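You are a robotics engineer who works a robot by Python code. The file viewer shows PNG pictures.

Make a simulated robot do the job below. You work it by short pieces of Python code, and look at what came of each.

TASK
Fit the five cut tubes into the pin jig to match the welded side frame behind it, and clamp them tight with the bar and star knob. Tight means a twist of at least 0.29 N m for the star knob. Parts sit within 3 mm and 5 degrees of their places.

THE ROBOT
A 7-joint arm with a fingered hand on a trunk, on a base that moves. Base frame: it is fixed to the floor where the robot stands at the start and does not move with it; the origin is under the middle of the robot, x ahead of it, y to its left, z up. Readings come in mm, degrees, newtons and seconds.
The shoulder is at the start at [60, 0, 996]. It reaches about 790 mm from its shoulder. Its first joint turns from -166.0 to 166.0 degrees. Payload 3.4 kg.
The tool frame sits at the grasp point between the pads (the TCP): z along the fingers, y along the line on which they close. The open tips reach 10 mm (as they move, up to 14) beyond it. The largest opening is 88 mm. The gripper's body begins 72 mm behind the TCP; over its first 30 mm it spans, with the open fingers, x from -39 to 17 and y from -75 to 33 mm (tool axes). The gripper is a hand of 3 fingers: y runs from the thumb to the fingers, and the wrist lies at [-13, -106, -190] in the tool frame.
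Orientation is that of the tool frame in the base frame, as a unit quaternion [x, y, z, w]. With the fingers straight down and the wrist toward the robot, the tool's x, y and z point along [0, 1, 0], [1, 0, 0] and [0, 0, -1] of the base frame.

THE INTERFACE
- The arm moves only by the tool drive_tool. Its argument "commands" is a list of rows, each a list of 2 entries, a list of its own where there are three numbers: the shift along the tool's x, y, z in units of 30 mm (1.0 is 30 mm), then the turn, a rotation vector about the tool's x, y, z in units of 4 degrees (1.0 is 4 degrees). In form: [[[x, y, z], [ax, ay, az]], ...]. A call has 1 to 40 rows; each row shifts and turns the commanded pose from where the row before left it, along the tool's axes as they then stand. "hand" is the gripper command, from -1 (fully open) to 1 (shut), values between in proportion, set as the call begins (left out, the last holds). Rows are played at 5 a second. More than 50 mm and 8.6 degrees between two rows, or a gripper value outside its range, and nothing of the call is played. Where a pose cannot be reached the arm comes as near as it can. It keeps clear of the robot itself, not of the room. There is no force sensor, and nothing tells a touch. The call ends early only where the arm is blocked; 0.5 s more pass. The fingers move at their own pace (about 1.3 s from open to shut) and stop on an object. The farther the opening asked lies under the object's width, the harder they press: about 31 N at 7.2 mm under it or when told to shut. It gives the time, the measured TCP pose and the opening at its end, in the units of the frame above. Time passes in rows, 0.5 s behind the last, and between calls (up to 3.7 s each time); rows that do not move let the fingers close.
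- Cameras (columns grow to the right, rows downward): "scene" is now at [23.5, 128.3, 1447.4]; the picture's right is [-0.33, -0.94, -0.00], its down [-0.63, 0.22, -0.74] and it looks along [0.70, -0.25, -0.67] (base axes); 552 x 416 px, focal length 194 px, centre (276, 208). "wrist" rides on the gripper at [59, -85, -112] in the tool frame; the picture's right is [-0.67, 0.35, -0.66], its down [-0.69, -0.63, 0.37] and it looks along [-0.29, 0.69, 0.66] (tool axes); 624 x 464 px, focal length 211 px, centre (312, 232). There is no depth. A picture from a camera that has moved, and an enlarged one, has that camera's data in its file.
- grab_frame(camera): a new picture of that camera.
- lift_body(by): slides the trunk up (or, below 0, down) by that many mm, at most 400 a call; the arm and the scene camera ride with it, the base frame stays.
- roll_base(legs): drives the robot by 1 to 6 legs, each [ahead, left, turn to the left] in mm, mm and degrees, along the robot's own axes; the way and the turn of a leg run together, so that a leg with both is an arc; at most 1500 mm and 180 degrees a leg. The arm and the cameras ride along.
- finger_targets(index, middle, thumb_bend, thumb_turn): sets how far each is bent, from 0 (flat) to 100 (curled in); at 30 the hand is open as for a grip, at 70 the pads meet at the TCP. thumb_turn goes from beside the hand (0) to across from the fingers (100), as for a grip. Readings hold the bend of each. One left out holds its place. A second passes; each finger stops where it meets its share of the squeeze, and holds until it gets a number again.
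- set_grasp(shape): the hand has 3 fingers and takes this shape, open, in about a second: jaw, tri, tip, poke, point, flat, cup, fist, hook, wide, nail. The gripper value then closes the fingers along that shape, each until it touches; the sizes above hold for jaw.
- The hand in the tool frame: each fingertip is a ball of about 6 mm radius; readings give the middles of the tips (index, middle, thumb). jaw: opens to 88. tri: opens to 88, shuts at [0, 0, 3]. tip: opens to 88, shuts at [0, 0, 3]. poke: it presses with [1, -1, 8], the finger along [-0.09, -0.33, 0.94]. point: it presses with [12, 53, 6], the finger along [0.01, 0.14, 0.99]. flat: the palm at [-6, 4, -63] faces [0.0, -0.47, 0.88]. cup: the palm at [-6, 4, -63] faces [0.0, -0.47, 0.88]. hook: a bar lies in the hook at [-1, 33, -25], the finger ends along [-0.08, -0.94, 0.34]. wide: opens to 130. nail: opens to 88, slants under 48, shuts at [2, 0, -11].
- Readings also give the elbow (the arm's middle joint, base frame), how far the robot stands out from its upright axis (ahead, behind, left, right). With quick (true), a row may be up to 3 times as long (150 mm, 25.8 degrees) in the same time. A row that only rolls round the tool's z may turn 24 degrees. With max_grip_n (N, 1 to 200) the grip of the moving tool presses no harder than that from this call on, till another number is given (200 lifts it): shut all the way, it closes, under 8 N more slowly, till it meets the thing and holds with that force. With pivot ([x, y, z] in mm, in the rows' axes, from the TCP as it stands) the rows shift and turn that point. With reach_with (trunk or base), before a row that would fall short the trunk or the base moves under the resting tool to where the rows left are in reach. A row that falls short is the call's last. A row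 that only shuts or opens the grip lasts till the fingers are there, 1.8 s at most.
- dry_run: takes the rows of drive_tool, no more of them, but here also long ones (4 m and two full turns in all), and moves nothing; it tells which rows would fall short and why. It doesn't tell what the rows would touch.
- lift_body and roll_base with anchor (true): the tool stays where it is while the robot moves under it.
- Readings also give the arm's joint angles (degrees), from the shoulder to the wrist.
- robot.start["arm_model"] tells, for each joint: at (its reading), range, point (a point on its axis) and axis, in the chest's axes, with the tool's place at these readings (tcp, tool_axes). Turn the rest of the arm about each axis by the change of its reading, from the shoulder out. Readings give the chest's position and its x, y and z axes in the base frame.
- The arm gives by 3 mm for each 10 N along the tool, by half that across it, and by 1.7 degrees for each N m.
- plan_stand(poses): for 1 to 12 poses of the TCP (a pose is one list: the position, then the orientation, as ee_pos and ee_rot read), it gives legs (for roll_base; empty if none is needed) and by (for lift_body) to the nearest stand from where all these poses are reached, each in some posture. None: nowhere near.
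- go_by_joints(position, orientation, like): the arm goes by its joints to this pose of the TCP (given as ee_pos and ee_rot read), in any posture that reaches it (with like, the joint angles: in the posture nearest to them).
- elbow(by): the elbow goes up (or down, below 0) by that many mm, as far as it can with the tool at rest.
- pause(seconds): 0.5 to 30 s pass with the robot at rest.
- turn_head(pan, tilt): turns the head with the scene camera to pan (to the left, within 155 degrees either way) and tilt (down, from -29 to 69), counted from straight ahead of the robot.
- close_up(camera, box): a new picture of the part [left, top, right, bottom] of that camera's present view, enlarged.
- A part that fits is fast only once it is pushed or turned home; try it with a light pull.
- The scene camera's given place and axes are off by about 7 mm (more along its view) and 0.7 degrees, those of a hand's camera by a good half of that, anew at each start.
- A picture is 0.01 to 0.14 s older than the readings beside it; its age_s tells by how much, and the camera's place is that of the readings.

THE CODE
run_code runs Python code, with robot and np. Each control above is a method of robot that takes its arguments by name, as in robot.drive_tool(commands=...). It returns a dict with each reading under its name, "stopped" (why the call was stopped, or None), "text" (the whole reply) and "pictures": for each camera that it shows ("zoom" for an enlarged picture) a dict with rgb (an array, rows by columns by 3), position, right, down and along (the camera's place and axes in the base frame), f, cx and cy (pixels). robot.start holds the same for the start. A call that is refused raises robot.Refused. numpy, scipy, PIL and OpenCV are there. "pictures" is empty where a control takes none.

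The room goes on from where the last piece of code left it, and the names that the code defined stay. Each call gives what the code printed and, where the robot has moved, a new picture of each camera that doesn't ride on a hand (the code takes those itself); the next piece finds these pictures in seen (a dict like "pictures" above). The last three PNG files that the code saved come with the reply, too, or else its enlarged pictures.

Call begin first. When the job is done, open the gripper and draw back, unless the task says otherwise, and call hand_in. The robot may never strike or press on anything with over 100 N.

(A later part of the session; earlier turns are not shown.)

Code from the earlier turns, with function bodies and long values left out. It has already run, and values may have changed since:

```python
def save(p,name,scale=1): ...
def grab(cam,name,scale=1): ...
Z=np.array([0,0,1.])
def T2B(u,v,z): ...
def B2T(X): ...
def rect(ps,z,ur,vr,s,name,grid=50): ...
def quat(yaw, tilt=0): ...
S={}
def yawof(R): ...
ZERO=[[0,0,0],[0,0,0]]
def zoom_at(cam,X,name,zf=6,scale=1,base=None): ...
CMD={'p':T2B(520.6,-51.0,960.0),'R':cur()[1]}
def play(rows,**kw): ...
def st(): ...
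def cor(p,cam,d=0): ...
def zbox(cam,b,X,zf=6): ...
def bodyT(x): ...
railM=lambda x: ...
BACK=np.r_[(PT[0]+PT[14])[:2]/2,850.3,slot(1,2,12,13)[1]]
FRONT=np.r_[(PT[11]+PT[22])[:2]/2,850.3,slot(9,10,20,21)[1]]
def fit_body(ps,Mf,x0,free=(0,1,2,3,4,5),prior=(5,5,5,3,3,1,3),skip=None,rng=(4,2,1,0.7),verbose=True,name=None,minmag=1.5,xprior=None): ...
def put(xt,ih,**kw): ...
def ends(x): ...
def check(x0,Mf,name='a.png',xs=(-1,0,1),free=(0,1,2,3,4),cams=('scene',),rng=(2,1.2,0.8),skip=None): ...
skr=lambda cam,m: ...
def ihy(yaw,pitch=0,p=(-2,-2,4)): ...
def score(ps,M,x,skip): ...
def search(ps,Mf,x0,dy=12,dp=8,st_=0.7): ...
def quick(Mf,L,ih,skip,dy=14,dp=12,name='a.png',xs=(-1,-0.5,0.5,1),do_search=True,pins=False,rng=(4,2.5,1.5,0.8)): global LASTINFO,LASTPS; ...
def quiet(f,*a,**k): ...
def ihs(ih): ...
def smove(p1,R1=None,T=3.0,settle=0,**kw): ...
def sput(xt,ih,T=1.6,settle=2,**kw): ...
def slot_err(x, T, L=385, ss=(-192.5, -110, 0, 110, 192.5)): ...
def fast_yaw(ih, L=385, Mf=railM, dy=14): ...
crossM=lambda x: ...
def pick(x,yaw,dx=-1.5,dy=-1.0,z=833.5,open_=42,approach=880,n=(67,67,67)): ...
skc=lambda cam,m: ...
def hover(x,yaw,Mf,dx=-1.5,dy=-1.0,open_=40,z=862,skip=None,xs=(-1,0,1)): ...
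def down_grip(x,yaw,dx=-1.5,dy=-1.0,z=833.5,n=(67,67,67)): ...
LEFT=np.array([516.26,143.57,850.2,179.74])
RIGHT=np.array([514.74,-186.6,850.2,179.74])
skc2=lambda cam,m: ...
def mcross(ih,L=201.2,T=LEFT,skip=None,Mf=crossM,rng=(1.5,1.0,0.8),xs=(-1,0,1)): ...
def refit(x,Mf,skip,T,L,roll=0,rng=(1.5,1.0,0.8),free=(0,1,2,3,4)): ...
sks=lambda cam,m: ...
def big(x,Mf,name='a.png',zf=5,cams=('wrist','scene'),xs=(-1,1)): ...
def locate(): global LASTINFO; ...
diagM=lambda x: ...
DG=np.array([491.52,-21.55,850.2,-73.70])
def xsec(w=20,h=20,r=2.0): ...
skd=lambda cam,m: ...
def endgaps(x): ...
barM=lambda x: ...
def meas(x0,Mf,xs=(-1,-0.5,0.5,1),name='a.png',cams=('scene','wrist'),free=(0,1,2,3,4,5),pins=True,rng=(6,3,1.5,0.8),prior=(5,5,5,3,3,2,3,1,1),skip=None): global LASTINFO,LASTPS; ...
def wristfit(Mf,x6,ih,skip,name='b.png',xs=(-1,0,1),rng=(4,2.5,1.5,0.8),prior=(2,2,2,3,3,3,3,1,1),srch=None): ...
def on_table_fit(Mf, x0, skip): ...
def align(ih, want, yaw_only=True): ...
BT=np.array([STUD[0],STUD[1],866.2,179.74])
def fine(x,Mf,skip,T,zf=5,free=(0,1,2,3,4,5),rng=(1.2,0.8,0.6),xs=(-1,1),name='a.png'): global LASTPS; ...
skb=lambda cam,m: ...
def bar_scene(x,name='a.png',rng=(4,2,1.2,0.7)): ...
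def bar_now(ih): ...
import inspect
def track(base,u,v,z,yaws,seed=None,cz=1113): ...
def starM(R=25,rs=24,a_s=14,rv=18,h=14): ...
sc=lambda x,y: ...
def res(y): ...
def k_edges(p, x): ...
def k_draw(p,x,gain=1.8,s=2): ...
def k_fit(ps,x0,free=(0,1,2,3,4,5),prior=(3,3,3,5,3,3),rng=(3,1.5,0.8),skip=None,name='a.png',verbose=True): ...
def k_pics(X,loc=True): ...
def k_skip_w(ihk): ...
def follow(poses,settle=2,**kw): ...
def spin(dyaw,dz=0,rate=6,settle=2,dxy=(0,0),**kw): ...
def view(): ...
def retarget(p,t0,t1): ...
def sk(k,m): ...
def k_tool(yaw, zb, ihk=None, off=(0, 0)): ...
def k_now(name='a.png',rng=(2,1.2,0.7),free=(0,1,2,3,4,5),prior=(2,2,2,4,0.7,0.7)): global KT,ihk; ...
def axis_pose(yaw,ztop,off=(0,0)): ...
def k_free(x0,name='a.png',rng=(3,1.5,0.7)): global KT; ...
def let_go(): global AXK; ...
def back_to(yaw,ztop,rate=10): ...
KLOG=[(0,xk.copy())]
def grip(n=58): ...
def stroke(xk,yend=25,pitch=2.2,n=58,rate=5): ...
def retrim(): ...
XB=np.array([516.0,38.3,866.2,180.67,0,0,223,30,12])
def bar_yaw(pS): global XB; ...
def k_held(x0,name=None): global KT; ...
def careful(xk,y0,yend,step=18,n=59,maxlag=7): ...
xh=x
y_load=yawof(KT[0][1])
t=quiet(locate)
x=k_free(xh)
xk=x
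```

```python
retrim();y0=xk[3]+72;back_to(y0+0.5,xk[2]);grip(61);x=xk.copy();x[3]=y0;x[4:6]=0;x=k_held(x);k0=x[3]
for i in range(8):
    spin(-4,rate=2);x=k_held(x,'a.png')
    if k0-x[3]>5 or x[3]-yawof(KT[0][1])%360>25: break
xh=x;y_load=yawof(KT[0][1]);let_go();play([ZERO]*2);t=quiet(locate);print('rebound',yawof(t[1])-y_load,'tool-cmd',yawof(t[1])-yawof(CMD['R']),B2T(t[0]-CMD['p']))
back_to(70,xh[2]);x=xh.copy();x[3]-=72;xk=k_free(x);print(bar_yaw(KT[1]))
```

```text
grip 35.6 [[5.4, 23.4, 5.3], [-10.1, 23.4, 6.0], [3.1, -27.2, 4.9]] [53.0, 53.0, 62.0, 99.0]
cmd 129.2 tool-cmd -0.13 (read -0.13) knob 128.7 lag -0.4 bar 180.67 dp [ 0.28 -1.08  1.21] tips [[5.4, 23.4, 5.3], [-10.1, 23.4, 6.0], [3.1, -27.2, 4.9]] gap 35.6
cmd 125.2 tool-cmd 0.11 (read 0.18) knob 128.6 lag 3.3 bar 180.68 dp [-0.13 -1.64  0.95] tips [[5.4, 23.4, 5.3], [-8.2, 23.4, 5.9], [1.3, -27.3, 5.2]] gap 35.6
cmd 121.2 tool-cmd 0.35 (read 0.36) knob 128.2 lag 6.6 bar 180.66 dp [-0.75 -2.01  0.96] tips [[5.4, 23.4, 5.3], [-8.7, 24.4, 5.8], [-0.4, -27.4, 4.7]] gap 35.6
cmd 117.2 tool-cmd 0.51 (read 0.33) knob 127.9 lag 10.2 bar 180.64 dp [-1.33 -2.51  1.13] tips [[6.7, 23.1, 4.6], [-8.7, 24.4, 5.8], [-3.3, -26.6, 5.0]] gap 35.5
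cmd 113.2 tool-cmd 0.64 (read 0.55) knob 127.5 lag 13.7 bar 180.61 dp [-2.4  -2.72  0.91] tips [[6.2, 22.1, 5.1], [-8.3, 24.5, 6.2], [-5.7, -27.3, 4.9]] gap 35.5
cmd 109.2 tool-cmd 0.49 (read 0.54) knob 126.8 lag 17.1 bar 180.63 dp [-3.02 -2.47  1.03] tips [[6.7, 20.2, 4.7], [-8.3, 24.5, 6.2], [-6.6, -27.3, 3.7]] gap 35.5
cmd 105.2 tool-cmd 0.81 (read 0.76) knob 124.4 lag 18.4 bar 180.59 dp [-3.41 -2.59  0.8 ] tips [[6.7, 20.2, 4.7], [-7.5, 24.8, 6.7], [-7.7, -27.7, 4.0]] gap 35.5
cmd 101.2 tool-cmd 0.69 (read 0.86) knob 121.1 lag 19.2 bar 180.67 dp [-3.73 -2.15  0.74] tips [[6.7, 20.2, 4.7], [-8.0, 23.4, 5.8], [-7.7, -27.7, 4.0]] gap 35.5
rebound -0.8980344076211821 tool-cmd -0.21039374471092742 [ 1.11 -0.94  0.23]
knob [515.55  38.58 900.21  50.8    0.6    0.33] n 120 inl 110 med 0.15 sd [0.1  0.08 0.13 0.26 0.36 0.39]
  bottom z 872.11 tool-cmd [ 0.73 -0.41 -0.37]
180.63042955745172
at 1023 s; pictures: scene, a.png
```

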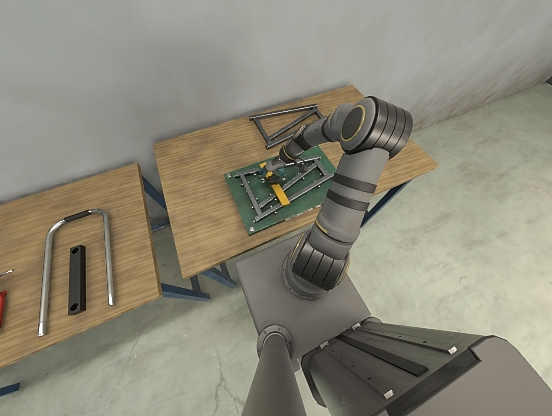

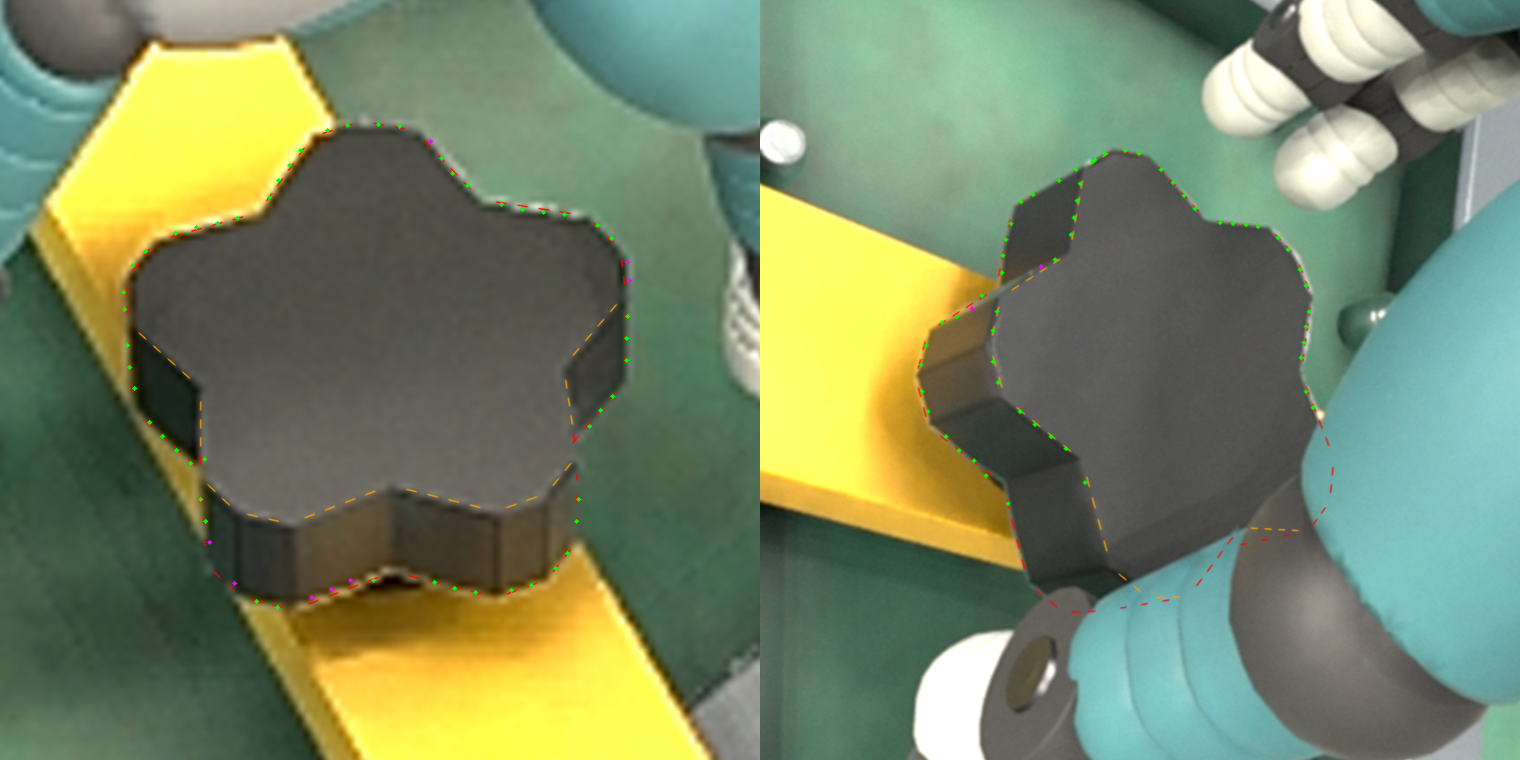

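```python
retrim();smove(CMD['p']+Z*110,T=3,settle=1,hand=-1);smove(T2B(560,-170,1080),quat(75),T=3,settle=3);st()
print(BACK,FRONT,LEFT,RIGHT,DG)
zoom_at('scene',T2B(500,0,860),'z',zf=3.6,scale=2);grab('wrist','w',2);
```

```text
t 1029.8 uvz [ 557.56 -171.31 1081.2 ] yaw 74.81 err [-2.44 -1.31  1.2 ] [ 0.34  0.01 -0.19] gap 85.9 J [48.2, 63.4, 25.9, 21.6, 12.7, 110.0, -105.4] base [108.6, 70.4, -20.1] cz 1113.2
[600.61 -21.96 850.3  -99.35] [430.37 -21.12 850.3  -81.19] [516.26 143.57 850.2  179.74] [ 514.74 -186.6   850.2   179.74] [491.52 -21.55 850.2  -73.7 ]
at 1030 s; pictures: scene, z.png, w.png
```

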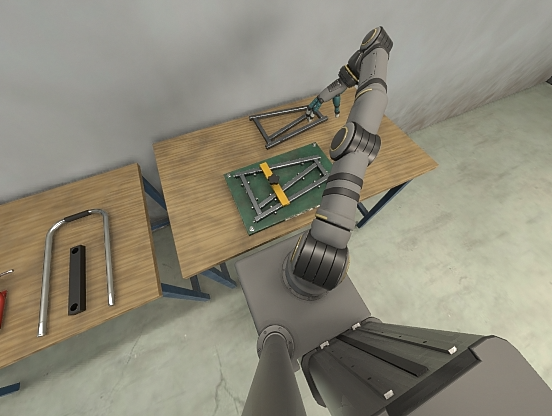

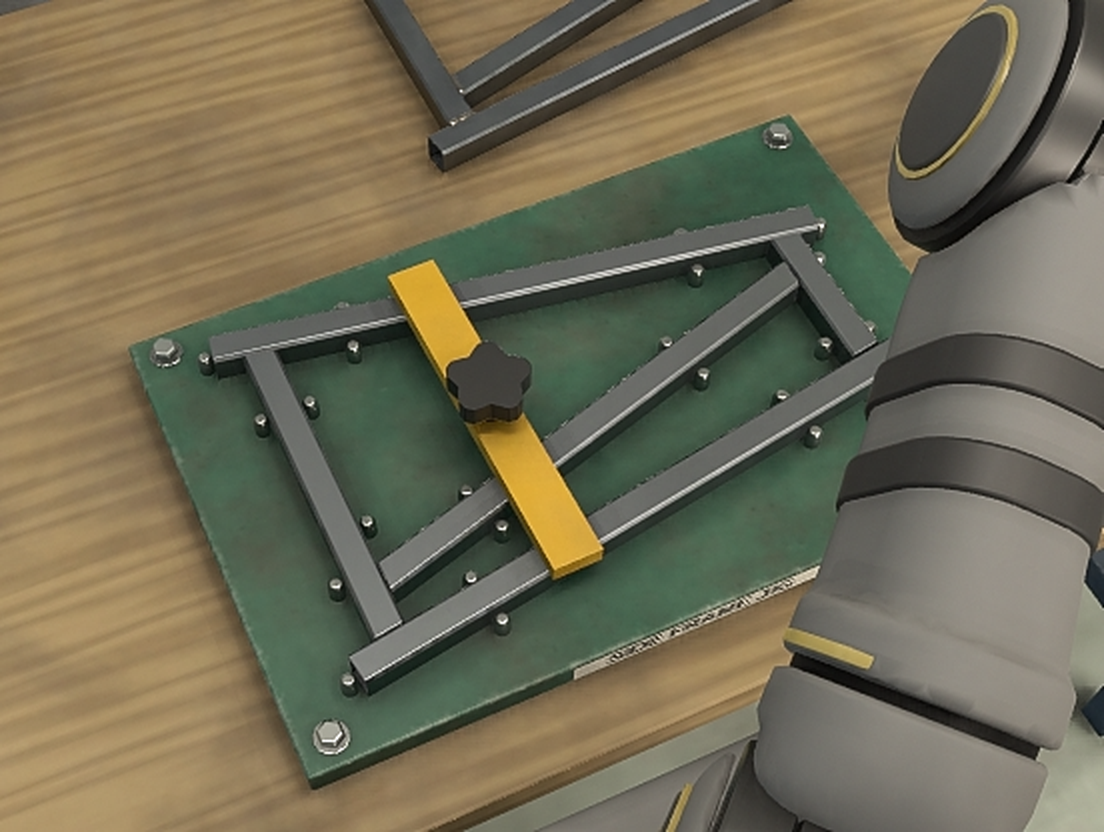

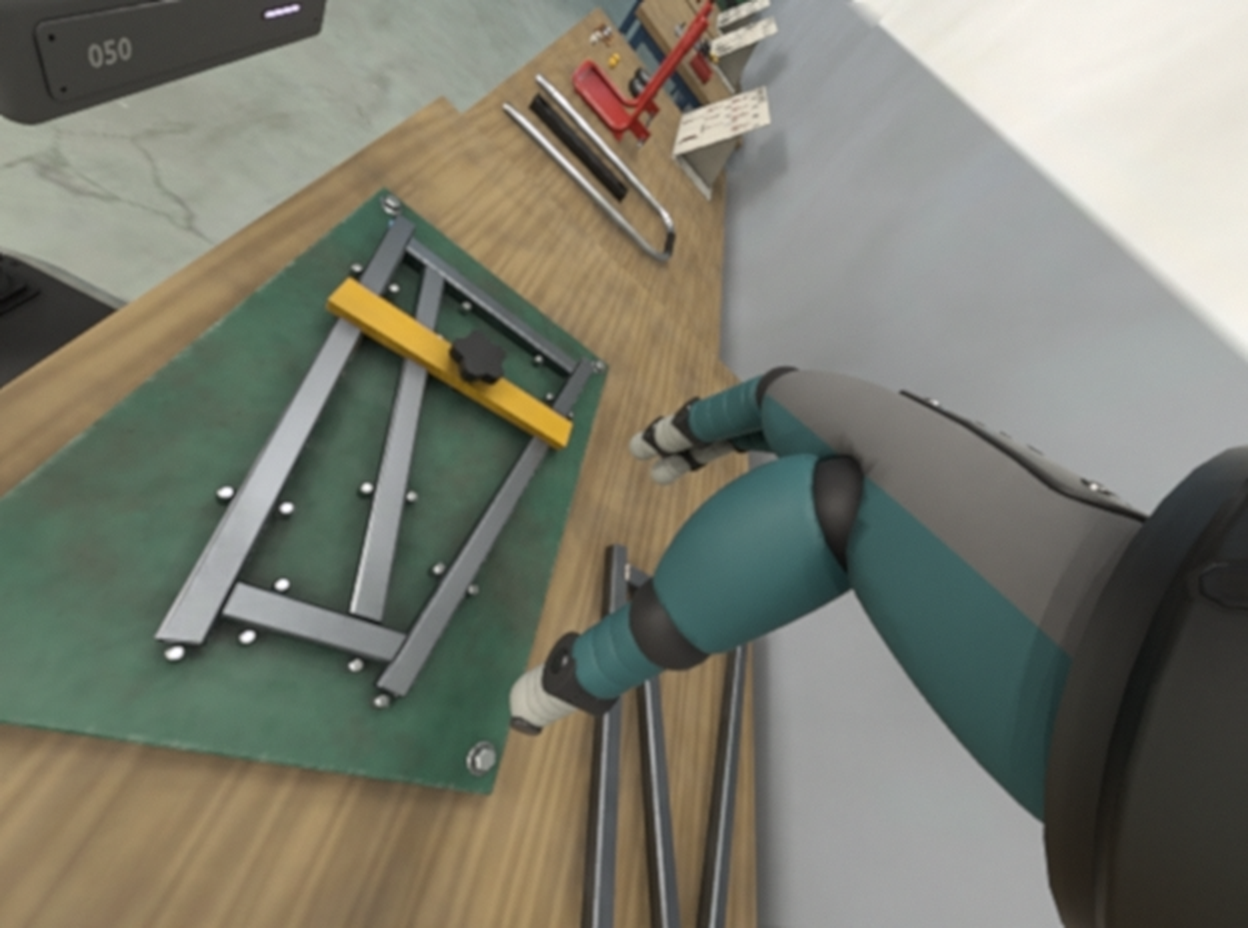

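```python
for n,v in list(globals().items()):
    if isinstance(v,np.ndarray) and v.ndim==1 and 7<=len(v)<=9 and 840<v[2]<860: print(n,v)
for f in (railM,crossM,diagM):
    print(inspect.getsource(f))
quiet(locate)
b,d=LASTINFO['scene'];bc=cor(b,'scene',d)
pts=[T2B(u,v,850) for u in (420,520,620,740,850,950) for v in (170,50,-70,-190,-310,-410) if (u<700 and v>-250) or (u>700 and v<100)]
ps=[cor(zbox('scene',bc,X,6),'scene',d) for X in pts]
rect(ps,855,(350,1000),(-450,230),2,'a.png');
b,d=LASTINFO['wrist'];bc=cor(b,'wrist',d)
pw=[cor(zbox('wrist',bc,T2B(u,v,850),3),'wrist',d) for u in (430,600) for v in (150,0,-110,-200)]
rect(pw,860.2,(370,670),(-240,200),3,'b.png');
```

```text
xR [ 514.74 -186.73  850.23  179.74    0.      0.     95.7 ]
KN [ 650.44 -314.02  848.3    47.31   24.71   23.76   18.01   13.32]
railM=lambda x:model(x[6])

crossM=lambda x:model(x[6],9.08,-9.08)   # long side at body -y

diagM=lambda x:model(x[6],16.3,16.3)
at 1030 s; pictures: a.png, b.png
```

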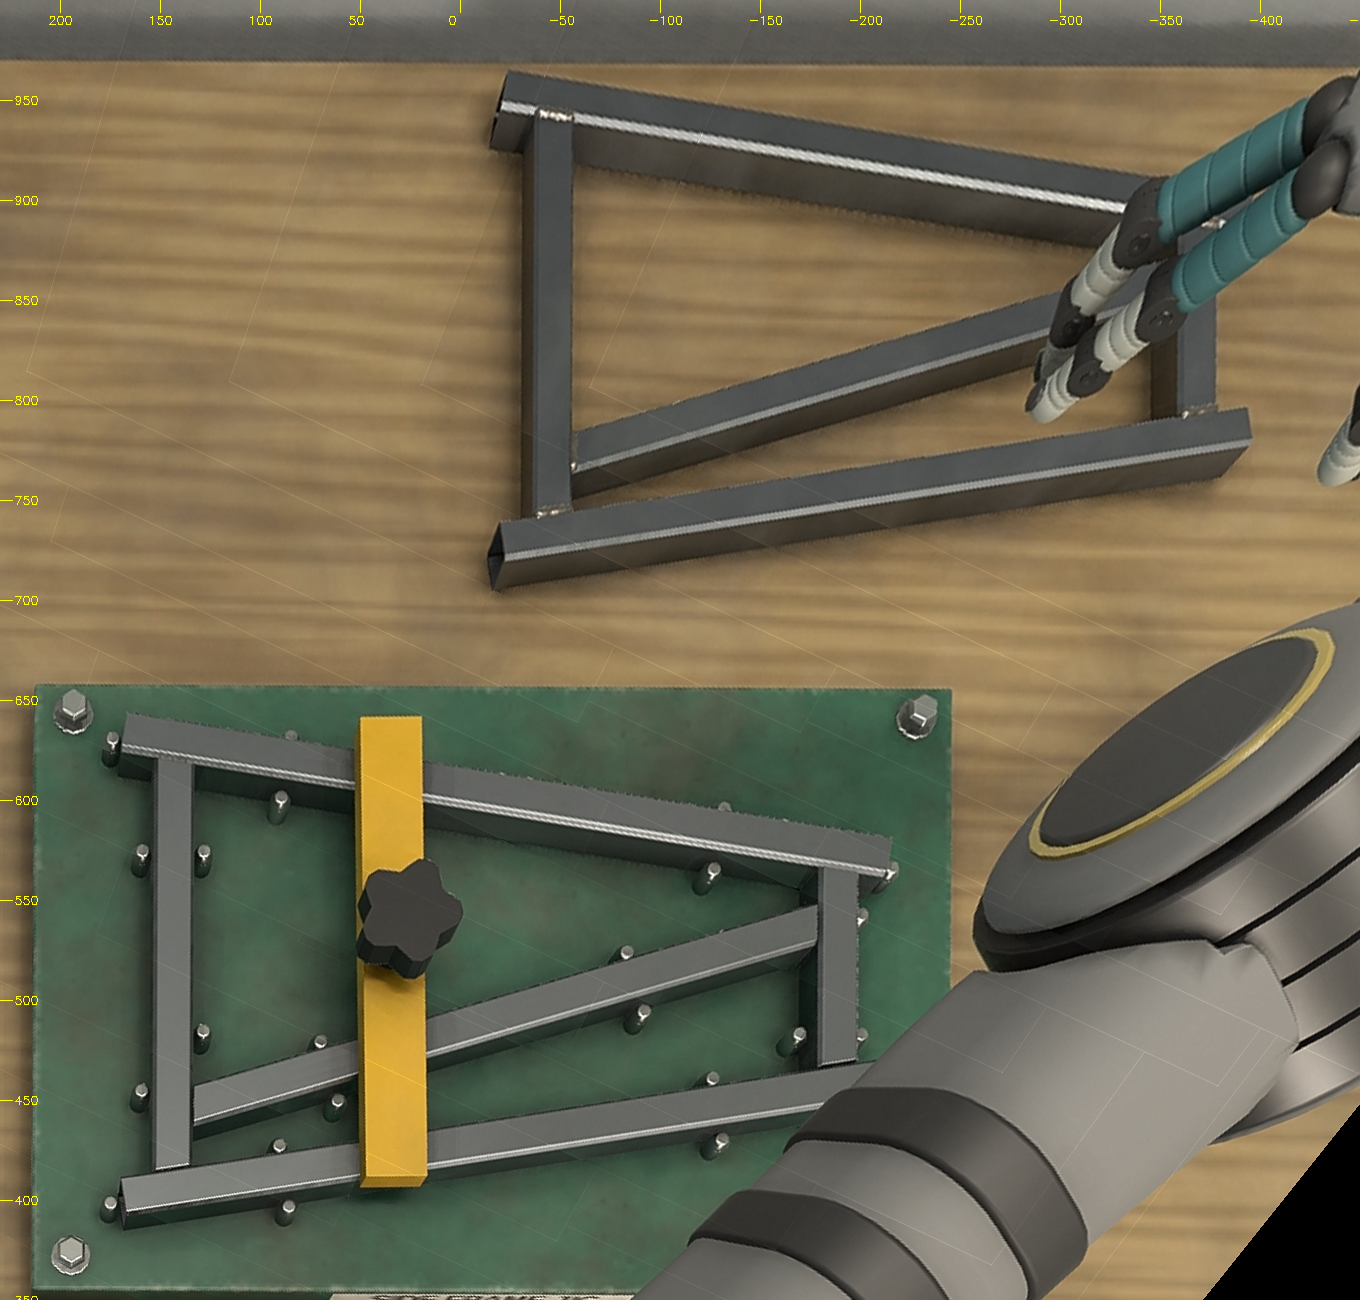

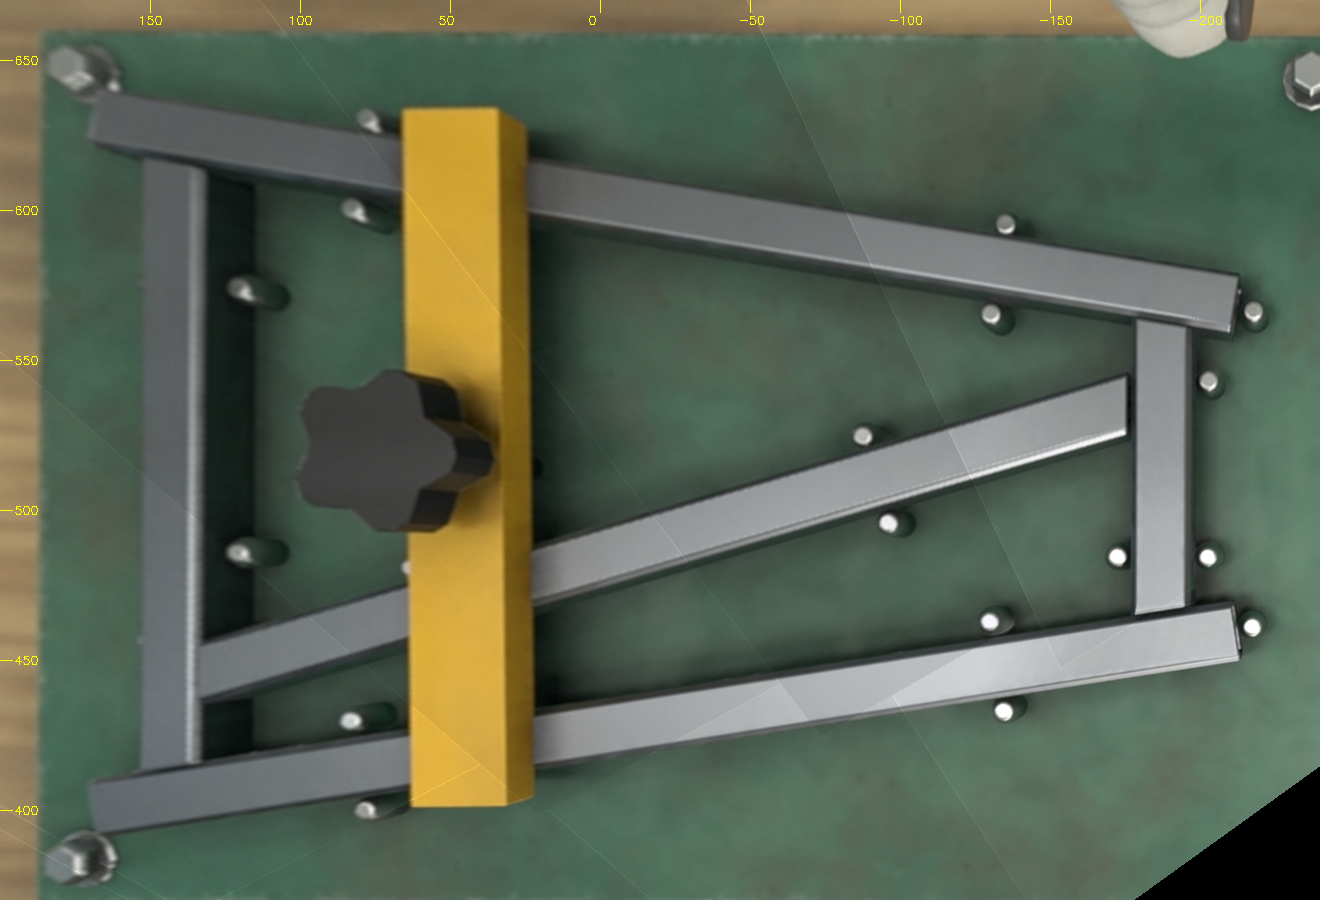

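```python
PA=[p for p in ps[:12]]+pw
for nm,T,Mf,L in (('back',BACK,railM,385),('front',FRONT,railM,385),('left',LEFT,crossM,201.3),('right',RIGHT,crossM,95.7),('diag',DG,diagM,321)):
    x0=np.r_[T,0,0,L];c,R=bodyT(x0)
    def sk(k,m):
        w=B2T(c+R.apply(m));return -15<w[1]<70
    x=fit_body(PA,Mf,x0,free=(0,1,2,3,4,6),skip=sk,rng=(2.5,1.5,0.8),prior=(3,3,2,2,1,1,3),verbose=False)
    print(nm,'offset along/across/up',R.inv().apply(bodyT(x)[0]-c),'dyaw %.2f pitch %.2f L %.1f'%(x[3]-T[3],x[4],x[6]))
x=fit_body(PA,barM,XB,free=(0,1,2,3,4),skip=lambda k,m:abs(m[0])<45,rng=(2,1,0.7),prior=(2,2,2,2,1,1,1,1,1));print(x[:4]-BT)
```

```text
back offset along/across/up [-0.92 -0.88  0.51] dyaw -0.25 pitch -0.35 L 384.3
front offset along/across/up [-0.16 -0.55 -2.33] dyaw 0.05 pitch -0.07 L 384.5
left offset along/across/up [-0.83 -0.51  0.38] dyaw 1.08 pitch -0.95 L 204.7
right offset along/across/up [-0.19  0.74 -1.02] dyaw 1.33 pitch 2.16 L 95.5
diag offset along/across/up [-0.14 -0.34 -0.79] dyaw 0.22 pitch 0.69 L 323.6
fit [515.82  38.2  866.64 180.75   0.16   0.   223.    30.    12.  ] n 1451 inl 1157 med 0.13 sd [0.03 0.02 0.04 0.01 0.02]
[ 0.06 -0.44  0.44  1.01]
at 1030 s; pictures: none, as the robot has not moved
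```

```python
smove(T2B(400,-230,1080),quat(40),T=3.5,settle=3);st()
quiet(locate)
for nm,T,Mf,L in (('back',BACK,railM,385),('front',FRONT,railM,385),('left',LEFT,crossM,201.3),('right',RIGHT,crossM,95.7),('diag',DG,diagM,321)):
    x0=np.r_[T,0,0,L];c,R=bodyT(x0)
    def sk(k,m):
        w=B2T(c+R.apply(m));return -15<w[1]<70
    b,d=LASTINFO['wrist'];bc=cor(b,'wrist',d)
    p2=[cor(zbox('wrist',bc,c+R.apply([s*L/2,0,0]),3),'wrist',d) for s in (-0.8,0.8)]
    x=fit_body(pw+p2,Mf,x0,free=(0,1,2,3),skip=sk,rng=(2,1.2,0.8),prior=(3,3,2,2,1,1,3),verbose=False)
    print(nm,'offset along/across/up',R.inv().apply(bodyT(x)[0]-c),'dyaw %.2f'%(x[3]-T[3]))
zoom_at('scene',T2B(600,-60,860),'z',zf=2.6,scale=2);grab('wrist','w',2);
```

```text
t 1033.9 uvz [ 398.14 -231.58 1081.9 ] yaw 40.02 err [-1.86 -1.58  1.9 ] [ 0.11 -0.03  0.02] gap 85.9 J [81.2, 27.1, 21.4, 82.1, 26.9, 81.9, -107.9] base [108.6, 70.4, -20.1] cz 1112.3
back offset along/across/up [-0.97  0.    0.03] dyaw 0.08
front offset along/across/up [-0.2  -0.44 -0.39] dyaw 0.04
left offset along/across/up [ 1.11 -0.68  0.04] dyaw -0.01
right offset along/across/up [ 0.02  0.85 -1.67] dyaw 1.45
diag offset along/across/up [-0.66 -1.62  1.87] dyaw -0.38
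at 1034 s; pictures: scene, z.png, w.png
```

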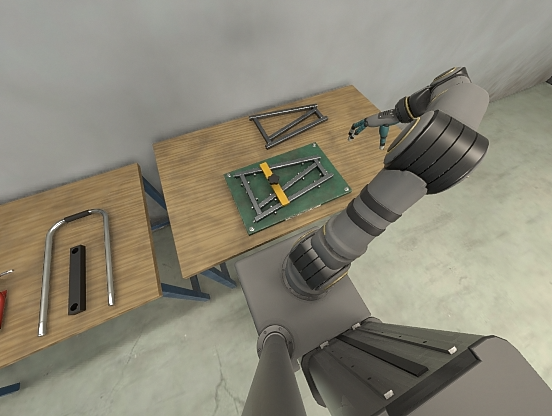

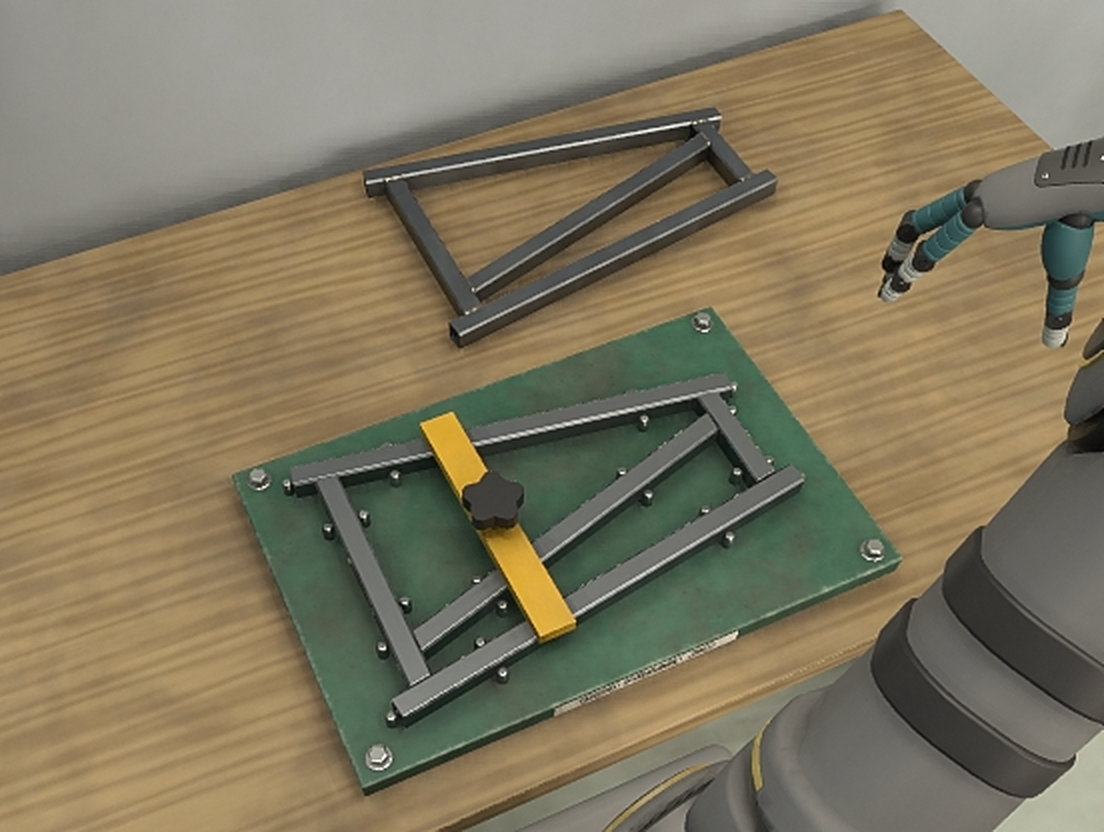

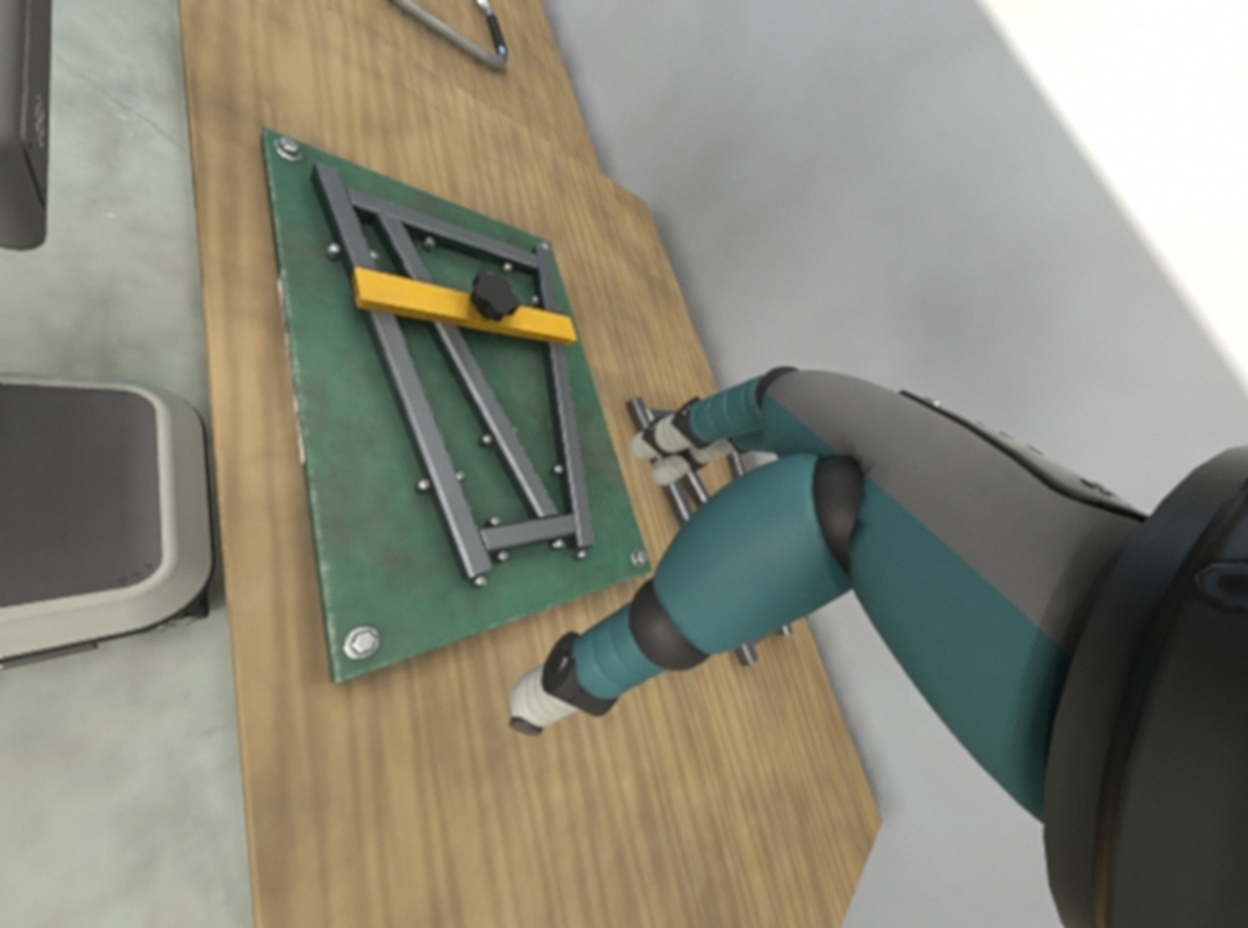

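Request:
hand_in()

```text
Handed in.
```

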